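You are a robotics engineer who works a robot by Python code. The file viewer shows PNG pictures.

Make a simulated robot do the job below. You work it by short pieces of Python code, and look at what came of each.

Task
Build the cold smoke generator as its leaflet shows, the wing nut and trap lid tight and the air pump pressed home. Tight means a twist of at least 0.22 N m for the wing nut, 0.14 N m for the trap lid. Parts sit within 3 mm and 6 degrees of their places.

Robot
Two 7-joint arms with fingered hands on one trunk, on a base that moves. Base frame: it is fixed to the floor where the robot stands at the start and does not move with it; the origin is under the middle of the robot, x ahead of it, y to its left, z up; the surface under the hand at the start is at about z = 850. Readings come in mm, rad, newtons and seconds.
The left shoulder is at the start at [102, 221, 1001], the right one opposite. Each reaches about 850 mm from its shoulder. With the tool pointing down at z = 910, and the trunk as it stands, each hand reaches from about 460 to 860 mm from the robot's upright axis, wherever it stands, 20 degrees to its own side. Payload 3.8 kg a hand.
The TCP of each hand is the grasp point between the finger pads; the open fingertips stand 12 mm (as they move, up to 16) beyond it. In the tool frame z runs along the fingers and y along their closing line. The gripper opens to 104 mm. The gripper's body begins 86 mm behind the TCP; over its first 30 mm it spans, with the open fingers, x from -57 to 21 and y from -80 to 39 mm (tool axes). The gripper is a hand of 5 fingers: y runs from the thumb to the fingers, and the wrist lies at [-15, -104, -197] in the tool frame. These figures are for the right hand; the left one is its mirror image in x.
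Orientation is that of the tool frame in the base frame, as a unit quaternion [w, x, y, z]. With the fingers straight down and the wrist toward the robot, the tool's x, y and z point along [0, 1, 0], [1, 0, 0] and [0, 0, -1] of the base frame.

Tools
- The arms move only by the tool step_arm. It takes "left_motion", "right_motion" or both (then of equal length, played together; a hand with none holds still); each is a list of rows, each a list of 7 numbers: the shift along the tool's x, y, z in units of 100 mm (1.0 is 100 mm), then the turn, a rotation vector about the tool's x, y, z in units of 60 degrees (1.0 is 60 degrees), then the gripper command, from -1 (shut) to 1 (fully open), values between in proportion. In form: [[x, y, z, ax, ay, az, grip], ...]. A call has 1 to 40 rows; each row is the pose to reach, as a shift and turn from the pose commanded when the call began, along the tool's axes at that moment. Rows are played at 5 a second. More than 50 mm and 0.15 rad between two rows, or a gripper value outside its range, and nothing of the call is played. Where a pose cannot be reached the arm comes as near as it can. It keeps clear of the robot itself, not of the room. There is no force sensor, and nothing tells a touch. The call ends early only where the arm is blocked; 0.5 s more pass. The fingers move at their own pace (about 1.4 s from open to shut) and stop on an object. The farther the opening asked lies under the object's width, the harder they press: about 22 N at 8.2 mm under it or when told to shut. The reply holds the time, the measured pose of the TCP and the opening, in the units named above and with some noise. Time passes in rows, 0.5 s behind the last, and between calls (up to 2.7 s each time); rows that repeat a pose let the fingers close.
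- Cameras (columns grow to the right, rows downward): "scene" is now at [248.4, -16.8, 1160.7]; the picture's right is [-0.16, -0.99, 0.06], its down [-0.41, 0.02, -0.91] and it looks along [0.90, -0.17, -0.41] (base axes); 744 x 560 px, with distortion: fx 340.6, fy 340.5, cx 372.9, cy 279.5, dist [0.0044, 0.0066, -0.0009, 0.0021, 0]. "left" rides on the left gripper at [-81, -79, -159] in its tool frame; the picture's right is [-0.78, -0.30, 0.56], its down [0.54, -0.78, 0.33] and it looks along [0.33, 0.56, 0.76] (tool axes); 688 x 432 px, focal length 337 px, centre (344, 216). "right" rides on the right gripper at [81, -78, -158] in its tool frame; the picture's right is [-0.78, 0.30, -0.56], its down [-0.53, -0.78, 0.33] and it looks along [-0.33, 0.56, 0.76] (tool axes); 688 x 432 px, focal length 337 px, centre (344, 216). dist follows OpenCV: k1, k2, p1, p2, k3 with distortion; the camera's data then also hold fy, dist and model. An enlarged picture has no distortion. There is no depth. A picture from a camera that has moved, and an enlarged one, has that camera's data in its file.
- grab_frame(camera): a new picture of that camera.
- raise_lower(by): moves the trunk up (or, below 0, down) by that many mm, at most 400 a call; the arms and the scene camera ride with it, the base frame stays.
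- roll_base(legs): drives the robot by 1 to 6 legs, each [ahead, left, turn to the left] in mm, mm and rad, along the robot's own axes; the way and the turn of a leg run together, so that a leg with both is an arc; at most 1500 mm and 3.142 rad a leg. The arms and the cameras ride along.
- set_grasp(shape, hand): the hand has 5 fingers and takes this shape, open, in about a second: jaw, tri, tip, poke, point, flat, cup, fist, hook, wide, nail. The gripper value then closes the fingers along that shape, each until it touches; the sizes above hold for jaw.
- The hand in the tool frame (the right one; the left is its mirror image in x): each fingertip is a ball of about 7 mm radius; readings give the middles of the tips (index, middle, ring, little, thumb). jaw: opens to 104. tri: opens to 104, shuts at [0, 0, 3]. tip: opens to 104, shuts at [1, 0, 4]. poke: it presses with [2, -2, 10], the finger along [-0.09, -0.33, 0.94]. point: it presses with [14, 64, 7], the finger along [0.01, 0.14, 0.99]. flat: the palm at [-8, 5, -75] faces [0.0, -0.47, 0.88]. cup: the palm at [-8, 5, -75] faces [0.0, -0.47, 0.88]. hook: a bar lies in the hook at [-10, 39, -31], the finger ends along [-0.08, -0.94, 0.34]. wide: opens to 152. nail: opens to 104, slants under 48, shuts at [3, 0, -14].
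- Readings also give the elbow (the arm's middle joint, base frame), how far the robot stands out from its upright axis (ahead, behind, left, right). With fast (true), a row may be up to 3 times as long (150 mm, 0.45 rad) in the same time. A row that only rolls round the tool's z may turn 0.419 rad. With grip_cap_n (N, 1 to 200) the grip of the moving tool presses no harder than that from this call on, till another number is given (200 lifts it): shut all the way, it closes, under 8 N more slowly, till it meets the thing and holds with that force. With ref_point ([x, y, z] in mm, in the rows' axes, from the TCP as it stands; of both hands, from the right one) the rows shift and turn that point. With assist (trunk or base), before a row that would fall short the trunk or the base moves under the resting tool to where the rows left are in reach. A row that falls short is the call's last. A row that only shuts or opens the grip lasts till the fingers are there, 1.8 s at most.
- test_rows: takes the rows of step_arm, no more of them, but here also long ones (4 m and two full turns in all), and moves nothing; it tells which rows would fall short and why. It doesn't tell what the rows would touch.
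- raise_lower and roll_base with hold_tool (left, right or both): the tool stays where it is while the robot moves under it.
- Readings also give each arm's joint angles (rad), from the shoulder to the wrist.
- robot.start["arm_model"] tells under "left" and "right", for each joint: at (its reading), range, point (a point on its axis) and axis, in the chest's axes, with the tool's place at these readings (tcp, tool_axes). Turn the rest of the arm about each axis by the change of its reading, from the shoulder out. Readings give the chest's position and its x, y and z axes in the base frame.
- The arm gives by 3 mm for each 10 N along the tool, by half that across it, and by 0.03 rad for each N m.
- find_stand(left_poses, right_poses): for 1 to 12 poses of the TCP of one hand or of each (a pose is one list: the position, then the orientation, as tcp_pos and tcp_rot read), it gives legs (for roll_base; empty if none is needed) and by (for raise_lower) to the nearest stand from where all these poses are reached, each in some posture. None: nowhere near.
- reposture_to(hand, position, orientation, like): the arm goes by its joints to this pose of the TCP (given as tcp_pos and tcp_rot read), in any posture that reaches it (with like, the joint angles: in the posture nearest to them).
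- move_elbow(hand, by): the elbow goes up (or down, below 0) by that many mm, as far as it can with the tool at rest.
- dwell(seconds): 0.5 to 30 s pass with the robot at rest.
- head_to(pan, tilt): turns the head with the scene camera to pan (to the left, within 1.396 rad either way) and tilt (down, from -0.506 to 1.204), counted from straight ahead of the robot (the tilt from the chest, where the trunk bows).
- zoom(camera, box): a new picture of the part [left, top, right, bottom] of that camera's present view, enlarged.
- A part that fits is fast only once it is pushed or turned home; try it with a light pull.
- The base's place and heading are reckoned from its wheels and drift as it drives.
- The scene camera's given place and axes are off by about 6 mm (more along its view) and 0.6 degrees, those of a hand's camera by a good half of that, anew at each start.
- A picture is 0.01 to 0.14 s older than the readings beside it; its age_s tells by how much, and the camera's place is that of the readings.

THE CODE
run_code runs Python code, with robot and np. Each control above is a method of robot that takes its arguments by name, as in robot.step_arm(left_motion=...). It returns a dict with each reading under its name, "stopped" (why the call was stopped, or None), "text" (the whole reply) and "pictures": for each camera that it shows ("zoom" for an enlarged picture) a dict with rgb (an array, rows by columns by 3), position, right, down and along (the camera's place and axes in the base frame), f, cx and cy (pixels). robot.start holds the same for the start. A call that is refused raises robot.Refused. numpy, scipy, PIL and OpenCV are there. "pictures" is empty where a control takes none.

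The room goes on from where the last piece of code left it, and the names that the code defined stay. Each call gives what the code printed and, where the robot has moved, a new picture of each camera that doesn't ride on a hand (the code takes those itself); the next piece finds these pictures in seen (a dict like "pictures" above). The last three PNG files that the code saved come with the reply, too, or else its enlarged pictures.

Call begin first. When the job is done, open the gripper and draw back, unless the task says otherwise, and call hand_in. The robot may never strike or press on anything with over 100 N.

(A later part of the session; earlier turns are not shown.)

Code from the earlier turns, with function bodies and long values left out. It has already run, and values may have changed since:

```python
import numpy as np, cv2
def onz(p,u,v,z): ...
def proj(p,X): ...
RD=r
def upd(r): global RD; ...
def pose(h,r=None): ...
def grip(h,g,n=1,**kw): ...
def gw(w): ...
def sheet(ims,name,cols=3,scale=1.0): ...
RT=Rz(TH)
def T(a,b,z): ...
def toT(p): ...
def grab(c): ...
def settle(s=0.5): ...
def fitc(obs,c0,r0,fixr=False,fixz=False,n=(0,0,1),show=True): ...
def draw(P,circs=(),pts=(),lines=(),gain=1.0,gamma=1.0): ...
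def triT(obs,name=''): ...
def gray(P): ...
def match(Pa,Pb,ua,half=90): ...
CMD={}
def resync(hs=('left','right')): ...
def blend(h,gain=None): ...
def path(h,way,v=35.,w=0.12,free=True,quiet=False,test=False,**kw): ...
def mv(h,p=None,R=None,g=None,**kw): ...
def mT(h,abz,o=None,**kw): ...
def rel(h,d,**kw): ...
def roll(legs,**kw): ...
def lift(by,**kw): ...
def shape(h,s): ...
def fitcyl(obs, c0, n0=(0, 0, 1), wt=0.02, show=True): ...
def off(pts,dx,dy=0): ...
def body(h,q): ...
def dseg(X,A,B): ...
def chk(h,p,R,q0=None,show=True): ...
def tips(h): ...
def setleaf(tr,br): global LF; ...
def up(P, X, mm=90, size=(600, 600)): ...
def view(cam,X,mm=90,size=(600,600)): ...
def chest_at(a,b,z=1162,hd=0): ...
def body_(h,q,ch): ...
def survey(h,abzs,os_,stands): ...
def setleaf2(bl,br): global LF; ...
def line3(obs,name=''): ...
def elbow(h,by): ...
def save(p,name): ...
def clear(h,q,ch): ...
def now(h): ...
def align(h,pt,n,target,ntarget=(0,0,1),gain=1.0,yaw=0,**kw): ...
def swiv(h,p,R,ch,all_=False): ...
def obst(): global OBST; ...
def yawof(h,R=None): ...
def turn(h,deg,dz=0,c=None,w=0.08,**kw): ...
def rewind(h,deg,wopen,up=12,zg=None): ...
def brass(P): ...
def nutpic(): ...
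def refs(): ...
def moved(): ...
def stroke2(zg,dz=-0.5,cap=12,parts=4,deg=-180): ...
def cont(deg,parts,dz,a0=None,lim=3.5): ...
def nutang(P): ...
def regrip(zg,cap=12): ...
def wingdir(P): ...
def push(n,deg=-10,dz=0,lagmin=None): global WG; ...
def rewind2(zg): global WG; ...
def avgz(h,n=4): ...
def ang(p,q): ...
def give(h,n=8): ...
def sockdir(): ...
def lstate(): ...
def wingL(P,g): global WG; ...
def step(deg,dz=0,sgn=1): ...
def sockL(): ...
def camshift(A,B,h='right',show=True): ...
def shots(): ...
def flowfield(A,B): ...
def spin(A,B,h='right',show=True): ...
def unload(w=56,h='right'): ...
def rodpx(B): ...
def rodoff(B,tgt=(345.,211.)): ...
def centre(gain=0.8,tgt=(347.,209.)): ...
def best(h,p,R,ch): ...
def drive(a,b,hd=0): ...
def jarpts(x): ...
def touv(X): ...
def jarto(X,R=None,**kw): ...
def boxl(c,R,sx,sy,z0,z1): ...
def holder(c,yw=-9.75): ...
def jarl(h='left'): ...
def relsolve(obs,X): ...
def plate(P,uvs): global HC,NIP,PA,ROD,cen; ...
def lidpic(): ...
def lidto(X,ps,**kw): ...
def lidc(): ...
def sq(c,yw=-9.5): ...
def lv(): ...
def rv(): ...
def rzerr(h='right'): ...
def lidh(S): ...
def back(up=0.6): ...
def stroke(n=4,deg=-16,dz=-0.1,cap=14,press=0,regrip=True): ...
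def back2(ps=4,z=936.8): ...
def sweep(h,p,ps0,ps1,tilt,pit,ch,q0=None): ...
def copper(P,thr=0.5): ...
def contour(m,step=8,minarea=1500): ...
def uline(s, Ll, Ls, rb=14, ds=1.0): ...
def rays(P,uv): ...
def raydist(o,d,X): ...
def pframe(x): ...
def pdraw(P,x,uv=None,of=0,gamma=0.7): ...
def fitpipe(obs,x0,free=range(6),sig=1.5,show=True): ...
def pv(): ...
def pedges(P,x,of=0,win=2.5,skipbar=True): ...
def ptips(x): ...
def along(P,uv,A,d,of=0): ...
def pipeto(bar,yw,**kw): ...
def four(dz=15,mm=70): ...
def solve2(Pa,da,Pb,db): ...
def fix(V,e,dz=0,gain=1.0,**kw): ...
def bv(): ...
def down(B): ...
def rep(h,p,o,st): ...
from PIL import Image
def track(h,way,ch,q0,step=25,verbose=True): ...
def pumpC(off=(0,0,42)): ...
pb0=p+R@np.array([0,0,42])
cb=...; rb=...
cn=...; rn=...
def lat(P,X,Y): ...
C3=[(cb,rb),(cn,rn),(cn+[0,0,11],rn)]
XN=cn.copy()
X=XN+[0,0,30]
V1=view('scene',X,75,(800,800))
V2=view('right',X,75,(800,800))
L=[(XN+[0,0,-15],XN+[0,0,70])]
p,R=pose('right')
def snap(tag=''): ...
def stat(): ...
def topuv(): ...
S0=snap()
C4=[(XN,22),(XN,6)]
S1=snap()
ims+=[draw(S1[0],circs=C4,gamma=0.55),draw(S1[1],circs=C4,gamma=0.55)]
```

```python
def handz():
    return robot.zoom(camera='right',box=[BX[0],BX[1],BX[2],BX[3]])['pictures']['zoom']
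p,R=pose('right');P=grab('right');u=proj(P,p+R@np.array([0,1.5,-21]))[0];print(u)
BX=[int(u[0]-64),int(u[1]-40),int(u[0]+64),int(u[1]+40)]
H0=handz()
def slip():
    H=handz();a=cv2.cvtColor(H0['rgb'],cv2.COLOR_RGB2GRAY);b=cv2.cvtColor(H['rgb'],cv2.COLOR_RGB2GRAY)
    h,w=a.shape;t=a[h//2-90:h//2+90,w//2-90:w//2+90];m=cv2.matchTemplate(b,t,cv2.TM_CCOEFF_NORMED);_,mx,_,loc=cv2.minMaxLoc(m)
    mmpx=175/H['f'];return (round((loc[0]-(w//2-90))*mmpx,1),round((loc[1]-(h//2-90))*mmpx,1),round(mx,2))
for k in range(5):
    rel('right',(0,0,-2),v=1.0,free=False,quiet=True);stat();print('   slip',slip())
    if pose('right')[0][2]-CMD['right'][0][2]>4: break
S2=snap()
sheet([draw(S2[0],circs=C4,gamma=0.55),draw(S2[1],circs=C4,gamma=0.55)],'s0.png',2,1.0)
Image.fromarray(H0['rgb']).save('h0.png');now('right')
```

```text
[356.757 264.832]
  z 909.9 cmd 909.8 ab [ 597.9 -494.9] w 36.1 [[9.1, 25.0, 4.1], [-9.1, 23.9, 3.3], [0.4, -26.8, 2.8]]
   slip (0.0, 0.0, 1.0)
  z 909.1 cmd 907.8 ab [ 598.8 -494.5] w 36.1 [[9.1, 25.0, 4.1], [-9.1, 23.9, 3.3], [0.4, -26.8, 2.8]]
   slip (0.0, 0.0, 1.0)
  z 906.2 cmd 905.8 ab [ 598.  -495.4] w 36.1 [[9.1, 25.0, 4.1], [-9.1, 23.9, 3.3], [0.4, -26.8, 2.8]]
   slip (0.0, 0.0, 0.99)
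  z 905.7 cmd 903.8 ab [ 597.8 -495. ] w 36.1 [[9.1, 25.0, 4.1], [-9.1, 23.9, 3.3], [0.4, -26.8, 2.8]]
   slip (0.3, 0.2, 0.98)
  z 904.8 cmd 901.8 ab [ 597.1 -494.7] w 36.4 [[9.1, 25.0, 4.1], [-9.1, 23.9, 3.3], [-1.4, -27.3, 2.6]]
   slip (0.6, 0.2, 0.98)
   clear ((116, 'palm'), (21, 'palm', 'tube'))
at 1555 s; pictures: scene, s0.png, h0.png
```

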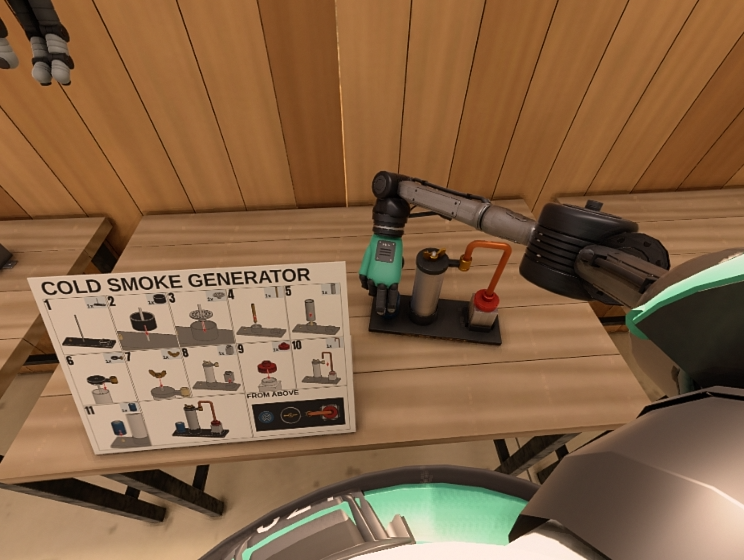

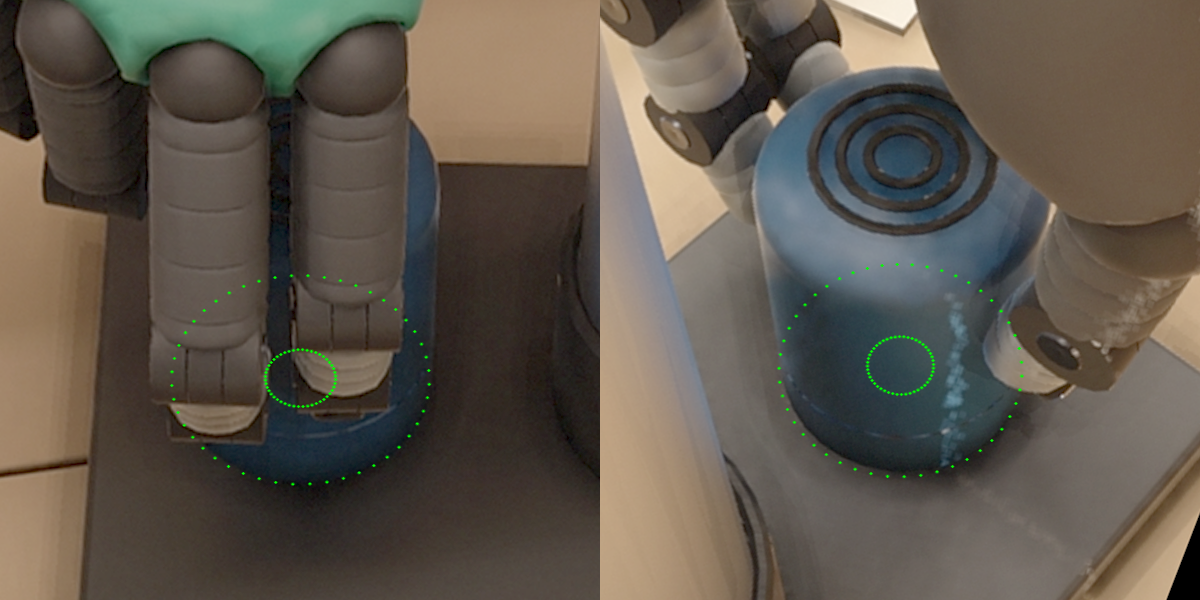

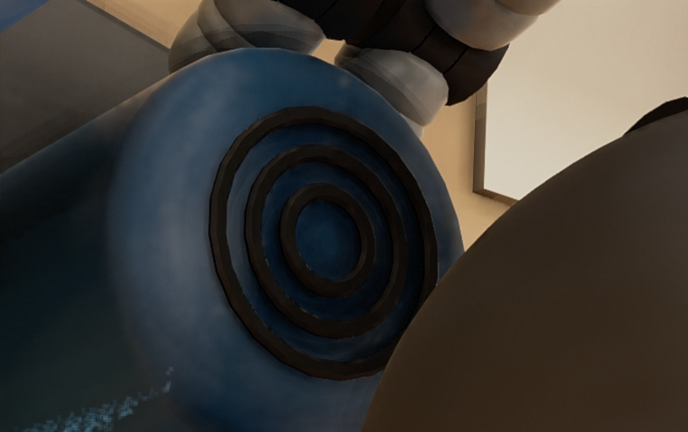

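```python
def bview(): return view('scene',XN+RT@np.array([-10,0,5]),60,(600,600))
B0=bview()
for k in range(3):
    rel('right',(0,0,-2),v=1.0,free=False,quiet=True);stat();s=slip();print('   slip',s)
    if np.hypot(s[0],s[1])>3: break
settle();stat()
B1=bview();print(moved())
sheet([draw(B0,circs=C4[:1],gamma=0.5),draw(B1,circs=C4[:1],gamma=0.5)],'s0.png',2,1.0)
```

```text
z 904.4 cmd 899.8 ab [ 597.1 -494.6] w 36.9 [[9.1, 25.0, 4.1], [-9.9, 23.8, 2.6], [-1.4, -27.3, 2.6]]
   slip (0.7, 0.1, 0.98)
  z 904.2 cmd 897.8 ab [ 598.3 -494. ] w 36.7 [[9.1, 25.0, 4.1], [-9.9, 23.8, 2.6], [-0.2, -26.6, 2.8]]
   slip (0.8, 0.0, 0.98)
  z 903.8 cmd 895.8 ab [ 598.2 -494. ] w 37.3 [[9.5, 24.0, 3.1], [-9.9, 23.8, 2.6], [-0.2, -26.6, 2.8]]
   slip (1.0, -0.1, 0.97)
  z 903.7 cmd 895.8 ab [ 598.4 -493.8] w 37.5 [[8.7, 25.7, 4.3], [-9.9, 23.8, 2.6], [-0.2, -26.6, 2.8]]
(array([-0. , -0.1]), array([-0.1, -0.1]))
at 1557 s; pictures: scene, s0.png
```

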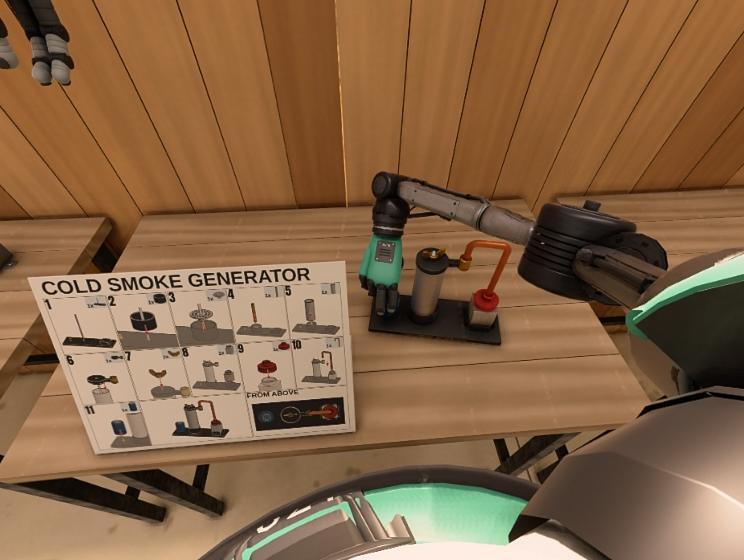

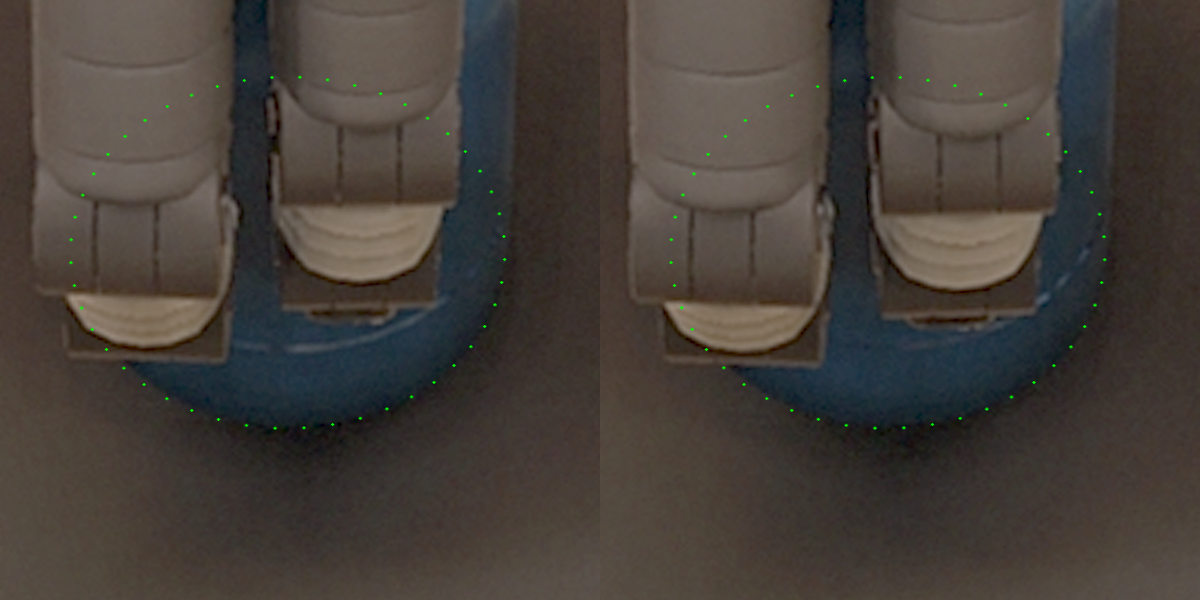

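```python
for k in range(2):
    rel('right',(0,0,-2),v=1.0,free=False,quiet=True);stat();s=slip();print('   slip',s)
    if np.hypot(s[0],s[1])>3: break
settle(0.6);stat();B2=bview()
z_now=pose('right')[0][2]
rel('right',(0,0,904.3-CMD['right'][0][2]),v=2.0,free=False,quiet=True);settle();stat();print('   slip',slip());B3=bview()
rel('right',(0,0,1.5),v=0.8,free=False,quiet=True);settle();stat();print('   slip',slip());B4=bview()
print(moved())
sheet([draw(B,circs=C4[:1],gamma=0.5) for B in (B2,B3,B4)],'s0.png',3,0.9)
```

```text
z 903.8 cmd 893.8 ab [ 597.7 -494.7] w 37.9 [[9.3, 25.2, 3.1], [-9.9, 23.8, 2.6], [-0.2, -26.6, 2.8]]
   slip (1.3, -0.4, 0.97)
  z 903.7 cmd 891.8 ab [ 597.7 -494.8] w 37.9 [[9.3, 25.2, 3.1], [-9.9, 23.8, 2.6], [-0.2, -26.6, 2.8]]
   slip (1.4, -0.4, 0.97)
  z 903.0 cmd 891.8 ab [ 598.8 -494.3] w 37.9 [[9.3, 25.2, 3.1], [-8.7, 23.8, 2.3], [-0.2, -26.6, 2.8]]
  z 904.2 cmd 904.3 ab [ 598.9 -494.8] w 36.9 [[9.0, 24.7, 4.1], [-8.7, 23.7, 2.9], [-1.2, -27.9, 3.1]]
   slip (1.0, 0.1, 0.98)
  z 904.4 cmd 905.8 ab [ 599.1 -494.9] w 37.0 [[9.0, 24.7, 4.1], [-8.7, 23.7, 2.9], [-1.2, -27.9, 3.1]]
   slip (0.9, -0.1, 0.98)
(array([-0. ,  0.1]), array([-0.1,  0. ]))
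at 1562 s; pictures: scene, s0.png
```

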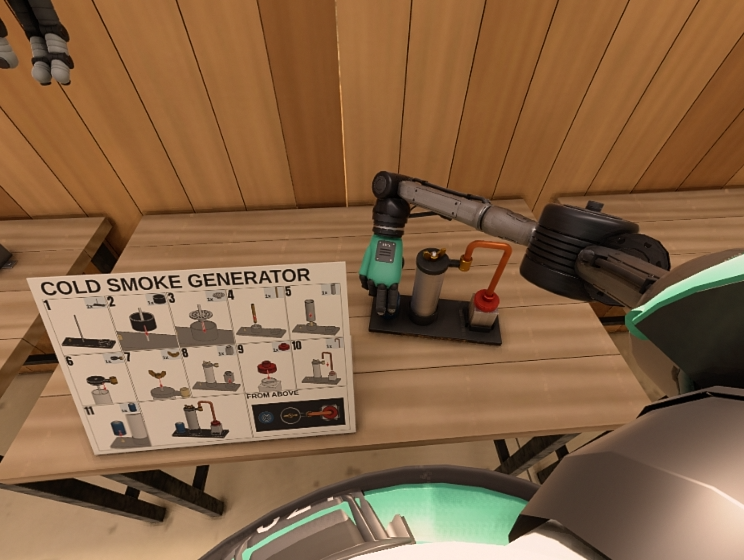

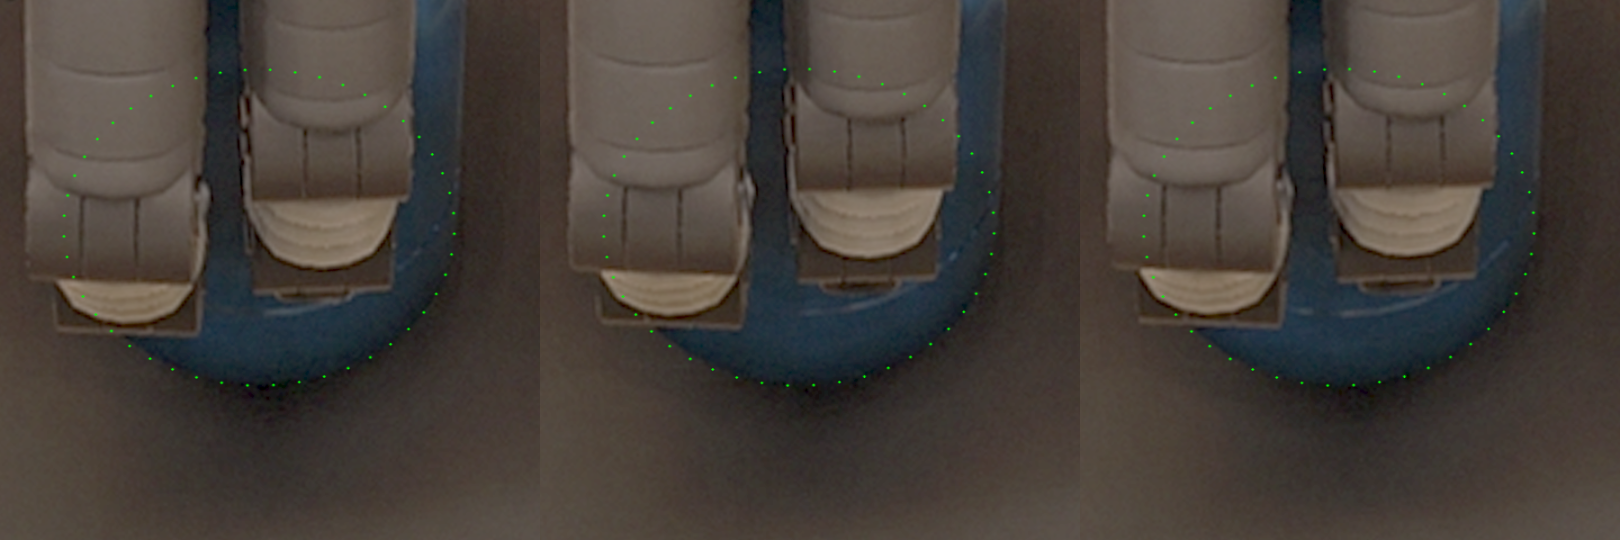

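```python
rel('right',(0,0,1.2),v=0.6,free=False,quiet=True);settle(0.8);stat();print('   slip',slip());B5=bview();print(moved())
def edge(B):
    im=B['rgb'].astype(float);bl=(im[...,2]-im[...,0])
    col=cv2.GaussianBlur(bl,(0,0),2)[370:470,270:330].mean(1);m=(col[:20].mean()+col[-20:].mean())/2
    i=np.argmax(col<m);return round(370+i-1+(col[i-1]-m)/(col[i-1]-col[i]),1)
print([edge(B) for B in (B0,B1,B2,B3,B4,B5)])
sheet([draw(B,circs=C4[:1],gamma=0.5) for B in (B3,B5)],'s0.png',2,0.9)
```

```text
z 904.7 cmd 907.0 ab [ 598.8 -495. ] w 35.9 [[9.0, 24.7, 4.1], [-8.7, 23.7, 2.9], [-1.2, -27.9, 3.1]]
   slip (0.8, 0.2, 0.98)
(array([0., 0.]), array([-0.,  0.]))
[np.float64(413.7), np.float64(414.6), np.float64(415.3), np.float64(415.2), np.float64(415.0), np.float64(411.9)]
at 1563 s; pictures: scene, s0.png
```

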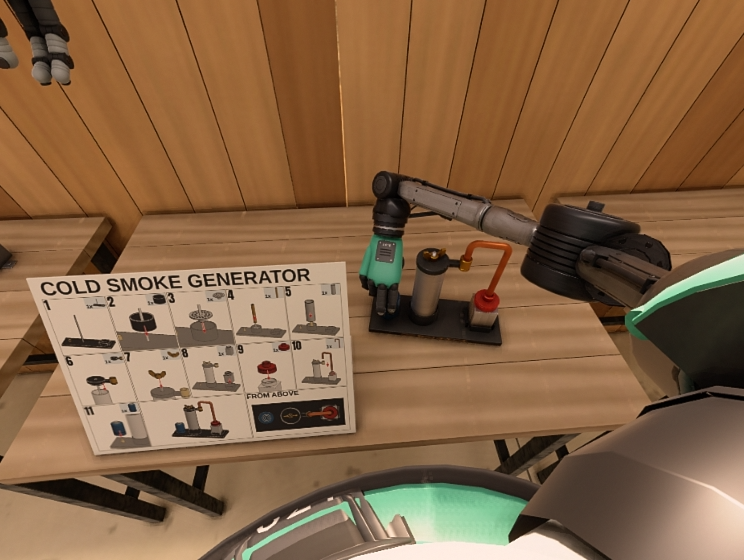

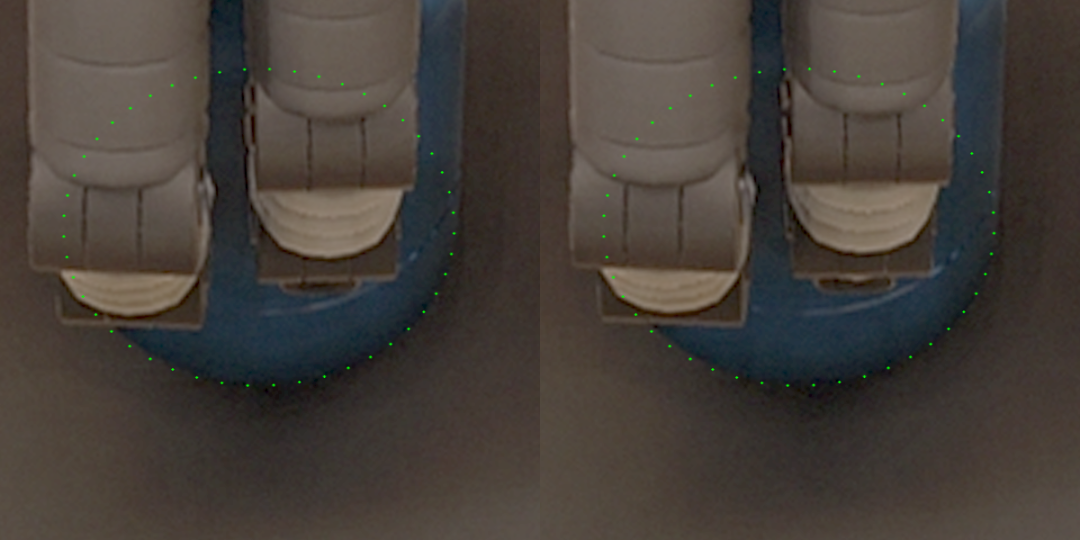

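```python
rel('right',(0,0,893-CMD['right'][0][2]),v=2.0,free=False,quiet=True);settle(0.6);stat();B6=bview();print(slip(),edge(B6))
rel('right',(0,0,903-CMD['right'][0][2]),v=2.5,free=False,quiet=True);settle();stat()
grip('right',gw(64),grip_cap_n=16);settle();resync('right');now('right')
B7=bview();print(edge(B7),moved())
rel('right',(0,0,45),v=10);now('right')
V1=view('scene',XN+[0,0,30],130,(700,700));V2=view('right',XN+[0,0,30],130,(700,700))
C5=[(XN,22),(XN+[0,0,52],22),(XN+[0,0,60],14)]
sheet([draw(V1,circs=C5,gamma=0.6),draw(V2,circs=C5,gamma=0.6)],'s0.png',2,1.0)
```

```text
z 903.4 cmd 893.0 ab [ 597.1 -493.6] w 37.0 [[9.0, 24.7, 4.1], [-8.7, 23.7, 2.9], [0.0, -26.7, 3.8]]
(1.5, -0.7, 0.97) 415.9
  z 905.7 cmd 903.0 ab [ 598.7 -493.5] w 36.2 [[9.0, 24.7, 4.1], [-8.7, 23.7, 2.9], [0.0, -26.7, 3.8]]
right w 64.6 [[9.4, 39.1, 4.1], [-8.4, 38.7, 4.1], [-25.7, -8.3, -57.3], [-37.5, -8.1, -61.2], [0.0, -39.8, 2.5]] [722.9, -282.8, 904.7]
   clear ((118, 'palm'), (21, 'palm', 'tube'))
377.3 (array([0., 0.]), array([-0.1,  0. ]))
right T [ 596.4 -496.7  947.3] err [-2.3 -2.8 -2.5] rerr [-1.  2. -4.] w 64.4 elb [ 445. -701. 1204.] q [ 1.01  0.6  -1.13  1.05  1.65 -1.8  -2.16]
   clear ((99, 'palm'), (20, 'palm', 'tube'))
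at 1571 s; pictures: scene, s0.png
```

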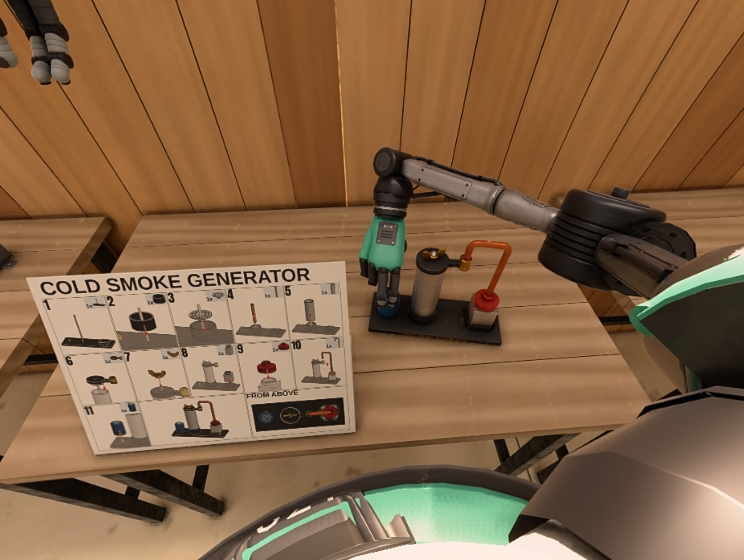

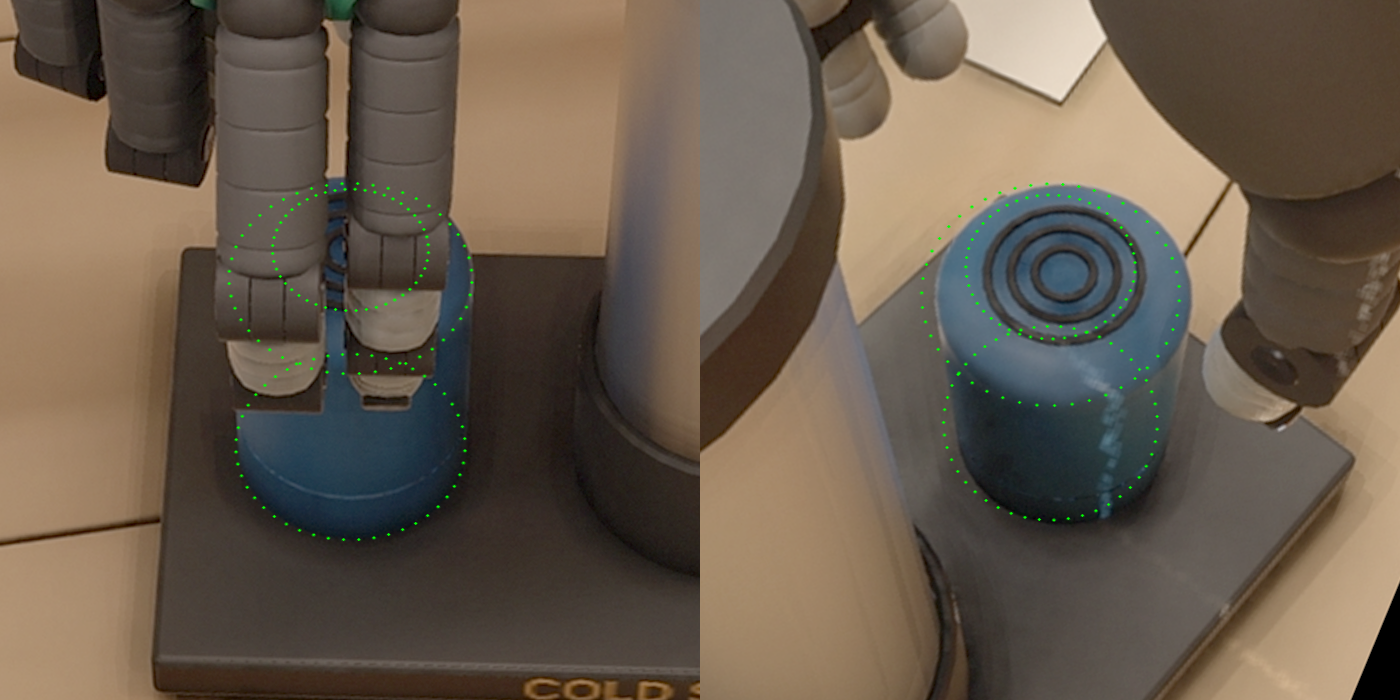

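```python
mT('right',(602,-490,985),(166,),v=12,w=0.05);now('right')
mT('right',(606,-482,1025),(162,),v=14,w=0.06);now('right')
mT('right',(608,-478,1100),(150,),v=20,w=0.08);now('right')
mT('right',(600,-482,1170),(120,),v=22,w=0.1);now('right')
settle()
B8=bview();print(edge(B8),moved())
V1=view('scene',T(584,-595,965),340,(1000,1000));V2=view('scene',XN+[0,0,28],110,(1000,1000))
sheet([draw(V1,gamma=0.7),draw(V2,circs=C5,gamma=0.6)],'s0.png',2,0.8)
```

```text
right T [ 600.9 -489.2  985. ] err [-1.1  0.8 -0. ] rerr [ 4. -3.  8.] w 64.4 elb [ 448. -702. 1216.] q [ 1.05  0.61 -1.09  1.1   1.67 -1.85 -2.09]
   clear ((86, 'palm'), (35, 'palm', 'nut'))
right T [ 607.5 -480.9 1023.6] err [ 1.5  1.1 -1.4] rerr [-1.  2.  1.] w 64.4 elb [ 453. -702. 1227.] q [ 1.09  0.61 -1.04  1.12  1.71 -1.89 -1.97]
   clear ((74, 'palm'), (48, 'tips', 'tube'))
right T [ 608.7 -478.8 1098.9] err [ 0.7 -0.8 -1.1] rerr [-0. -4.  1.] w 64.4 elb [ 460. -727. 1249.] q [ 1.16  0.7  -0.98  1.26  1.82 -1.87 -1.67]
   clear ((77, 'palm'), (73, 'tips', 'nut'))
right T [ 601.7 -483.  1169.2] err [ 1.7 -1.  -0.8] rerr [ 4.  0. -2.] w 64.4 elb [ 442. -777. 1264.] q [ 1.15  0.9  -0.86  1.53  1.88 -1.65 -1.11]
   clear ((98, 'tips'), (115, 'tips', 'nut'))
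419.2 (array([ 0., -0.]), array([-0.1,  0.1]))
at 1576 s; pictures: scene, s0.png
```

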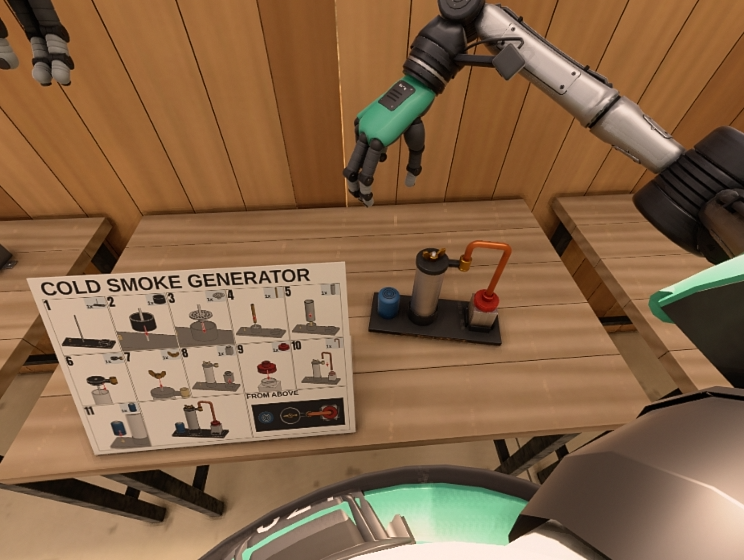

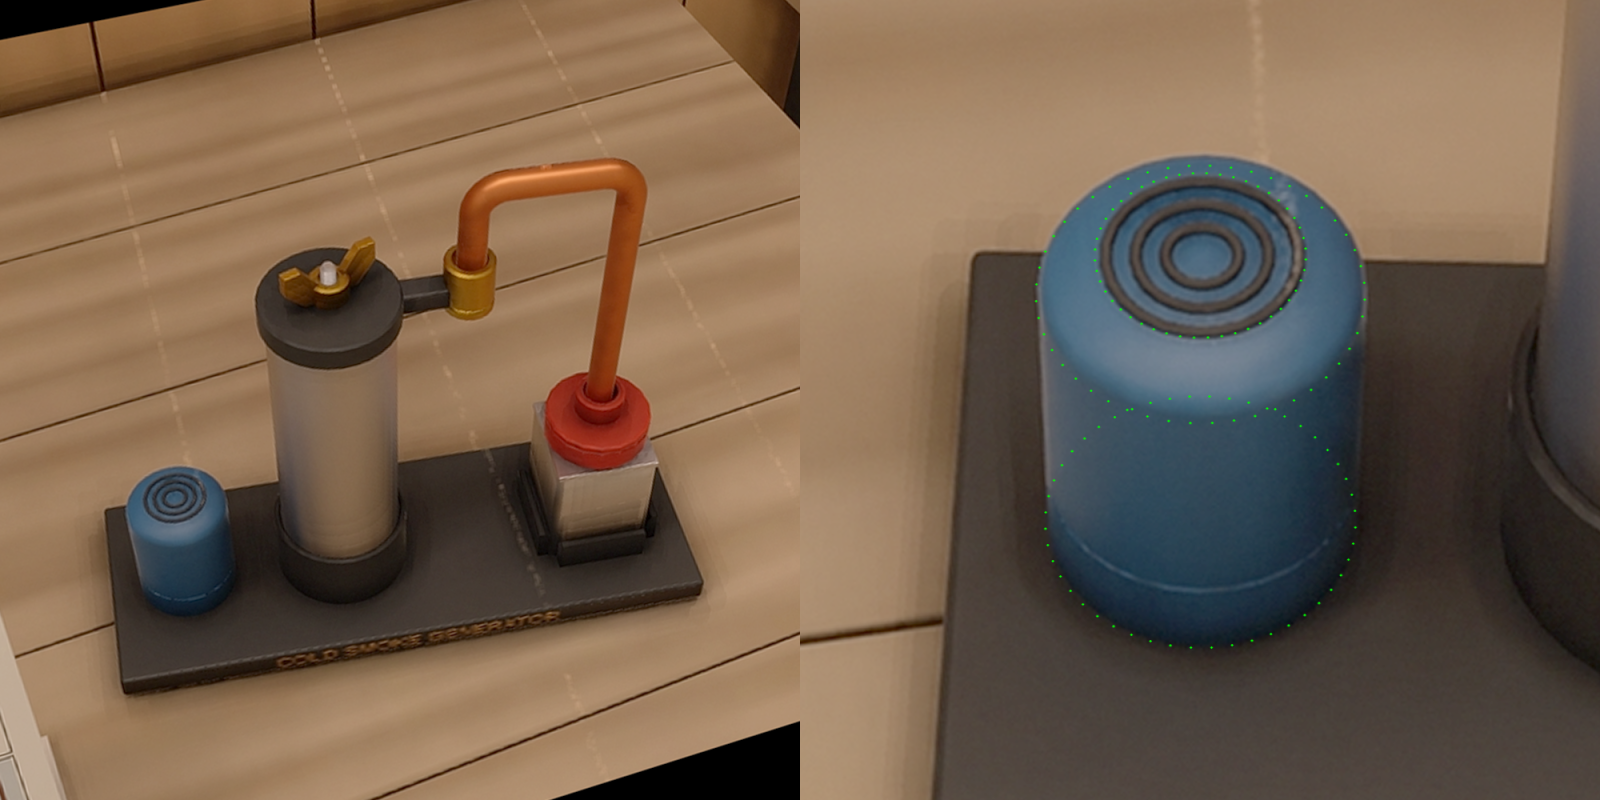

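```python
mT('right',(575,-520,1230),(70,),v=22,w=0.1);now('right');settle()
W1=view('right',T(584,-595,950),340,(900,900))
W2=view('scene',T(570.3,-684.7,905),120,(900,900))
sheet([draw(W1,gamma=0.7),draw(W2,gamma=0.55)],'s0.png',2,0.9)
```

```text
right T [ 574.7 -519.  1230.7] err [-0.3  1.   0.7] rerr [-6.  2. -4.] w 64.4 elb [ 377. -871. 1304.] q [ 1.09  1.29 -0.74  2.02  1.72 -1.32 -0.17]
   clear ((143, 'tips'), (152, 'tips', 'bar'))
at 1579 s; pictures: scene, s0.png
```

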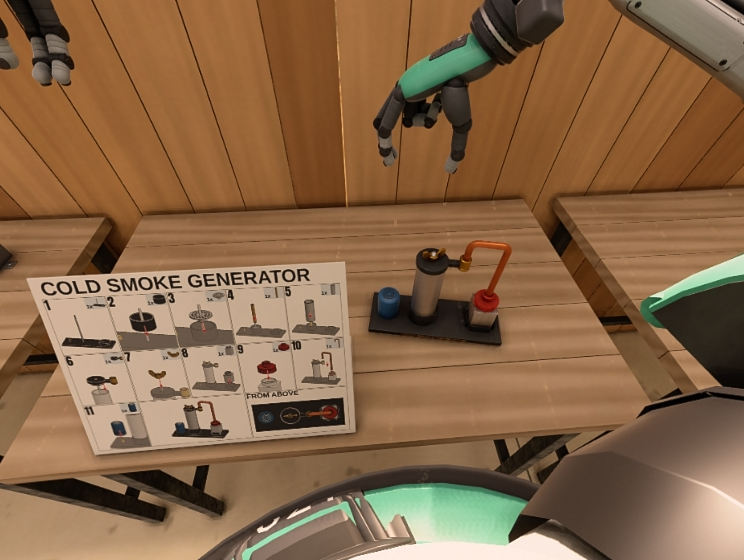

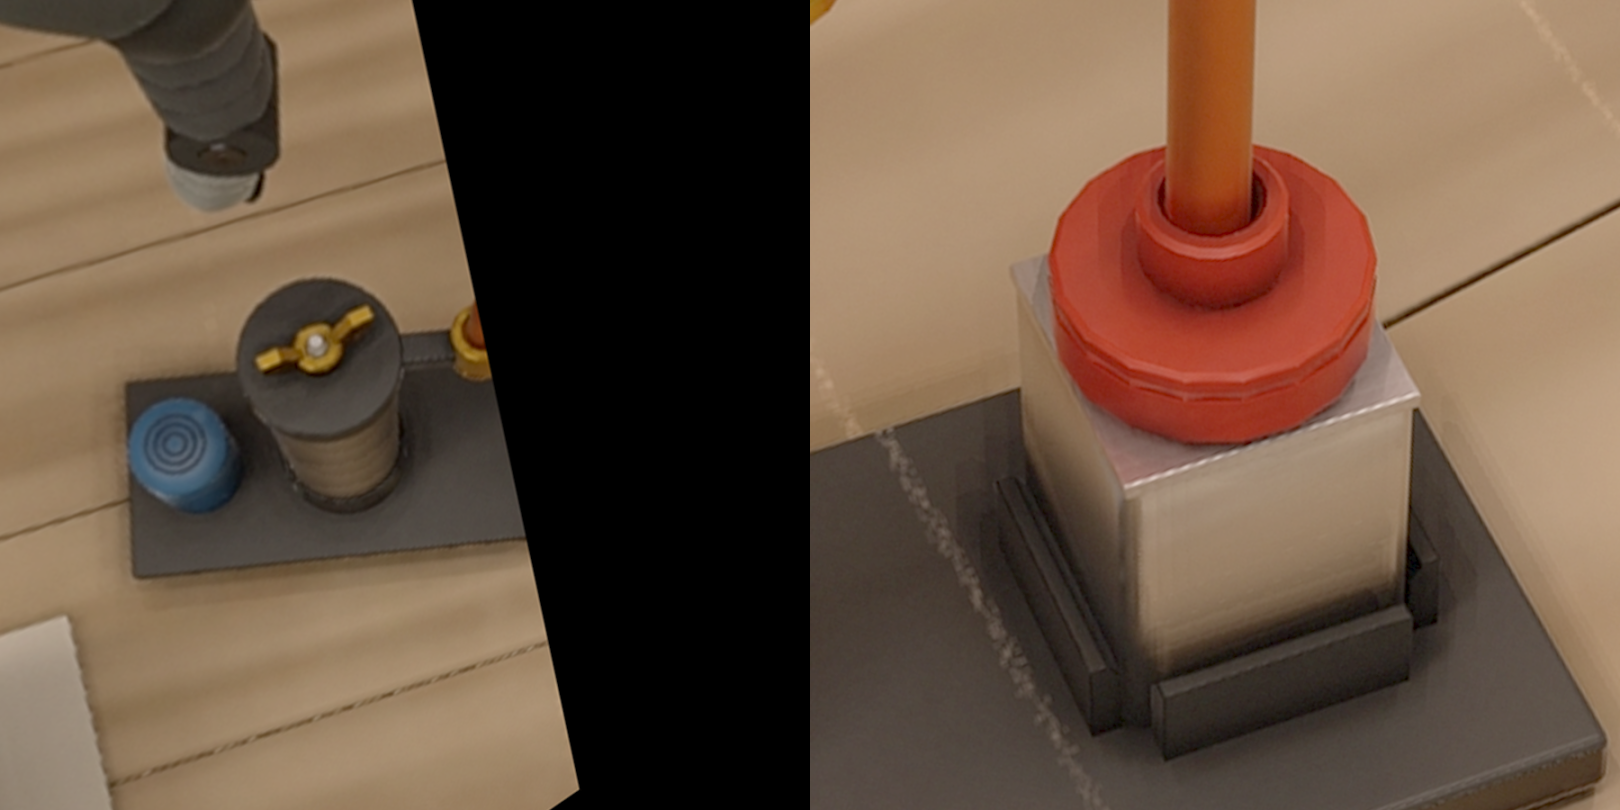

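```python
def dirang(P,a,b,z):
    A=onz(P,a[0]/0.9,a[1]/0.9,z);B=onz(P,b[0]/0.9,b[1]/0.9,z);d=toT(B-A);return round(np.degrees(np.arctan2(d[1],d[0])),1),round(np.linalg.norm(d),1)
print('jar',dirang(W2,(316,490),(609,399),918),'wall',dirang(W2,(353,688),(600,611),876))
mT('right',(560,-480,1310),(35,),v=25,w=0.1);now('right')
grip('right',1);grip('left',1);now('left')
ims=[]
for pan,tilt in [(0.9,0.7),(0.2,0.75),(-0.4,0.85)]:
    upd(robot.head_to(pan=pan,tilt=tilt));settle();ims.append(grab('scene')['rgb'])
settle(3.0)
print(moved(),edge(bview()))
F=view('scene',T(584,-595,965),340,(744,560))
sheet(ims+[F['rgb']],'s0.png',2,1.0)
```

```text
jar (np.float64(-99.4), np.float64(45.5)) wall (np.float64(-100.1), np.float64(39.8))
right T [ 561.2 -477.9 1309.8] err [ 1.2  2.1 -0.2] rerr [ 1.  4. -2.] w 64.4 elb [ 422. -818. 1325.] q [ 1.42  1.06 -0.82  2.11  1.38 -1.66  0.69]
   clear ((190, 'tips'), (246, 'elbow', 'bar'))
right w 96.4 [[9.3, 56.8, 3.2], [-8.0, 59.3, 4.0], [-25.2, -6.9, -54.9], [-37.5, -8.1, -61.2], [-0.3, -58.7, 0.7]] [682.0, -281.4, 1312.0]
left w 96.6 [[-9.7, 58.6, 3.1], [7.6, 58.3, 4.3], [25.4, -7.9, -56.6], [35.8, -8.0, -62.3], [0.1, -59.6, 1.4]] [559.2, 39.1, 1346.2]
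   clear ((205, 'tips'), (489, 'tips', 'nut'))
(array([-0., -0.]), array([-0.1,  0. ])) 418.5
at 1604 s; pictures: scene, s0.png
```

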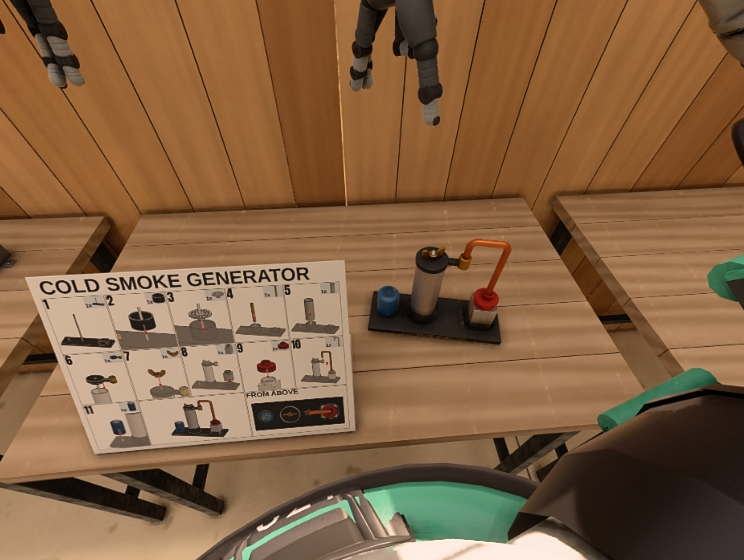

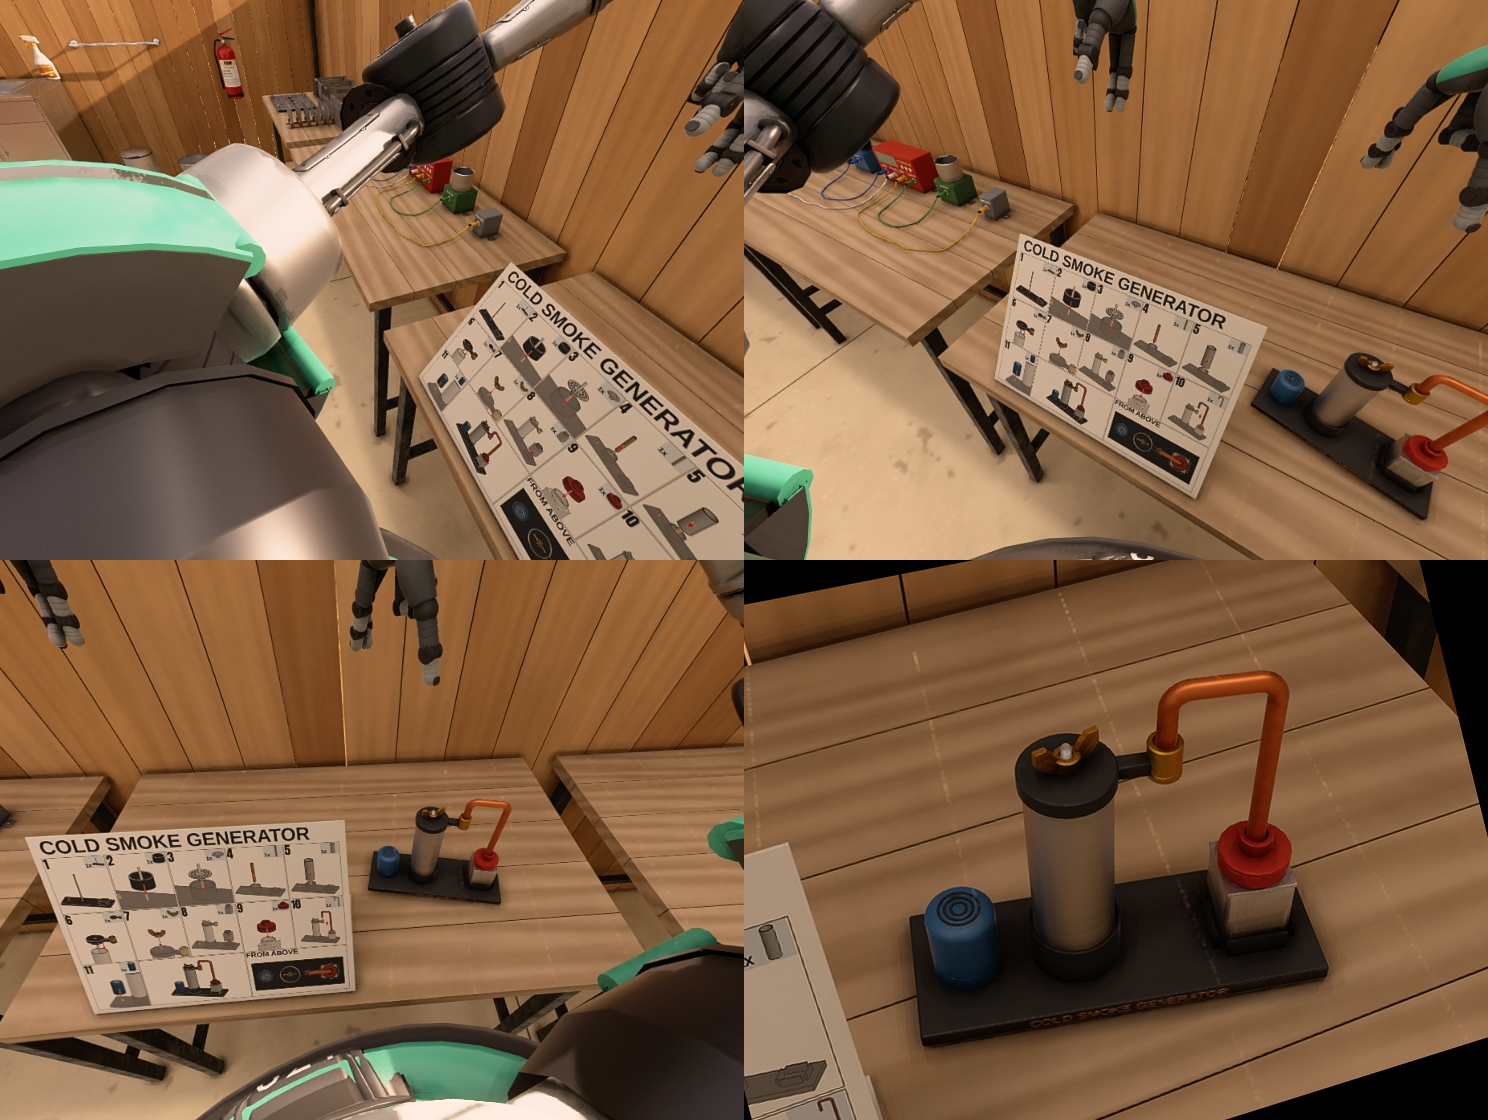

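Request:
hand_in()

```text
Handed in.
```

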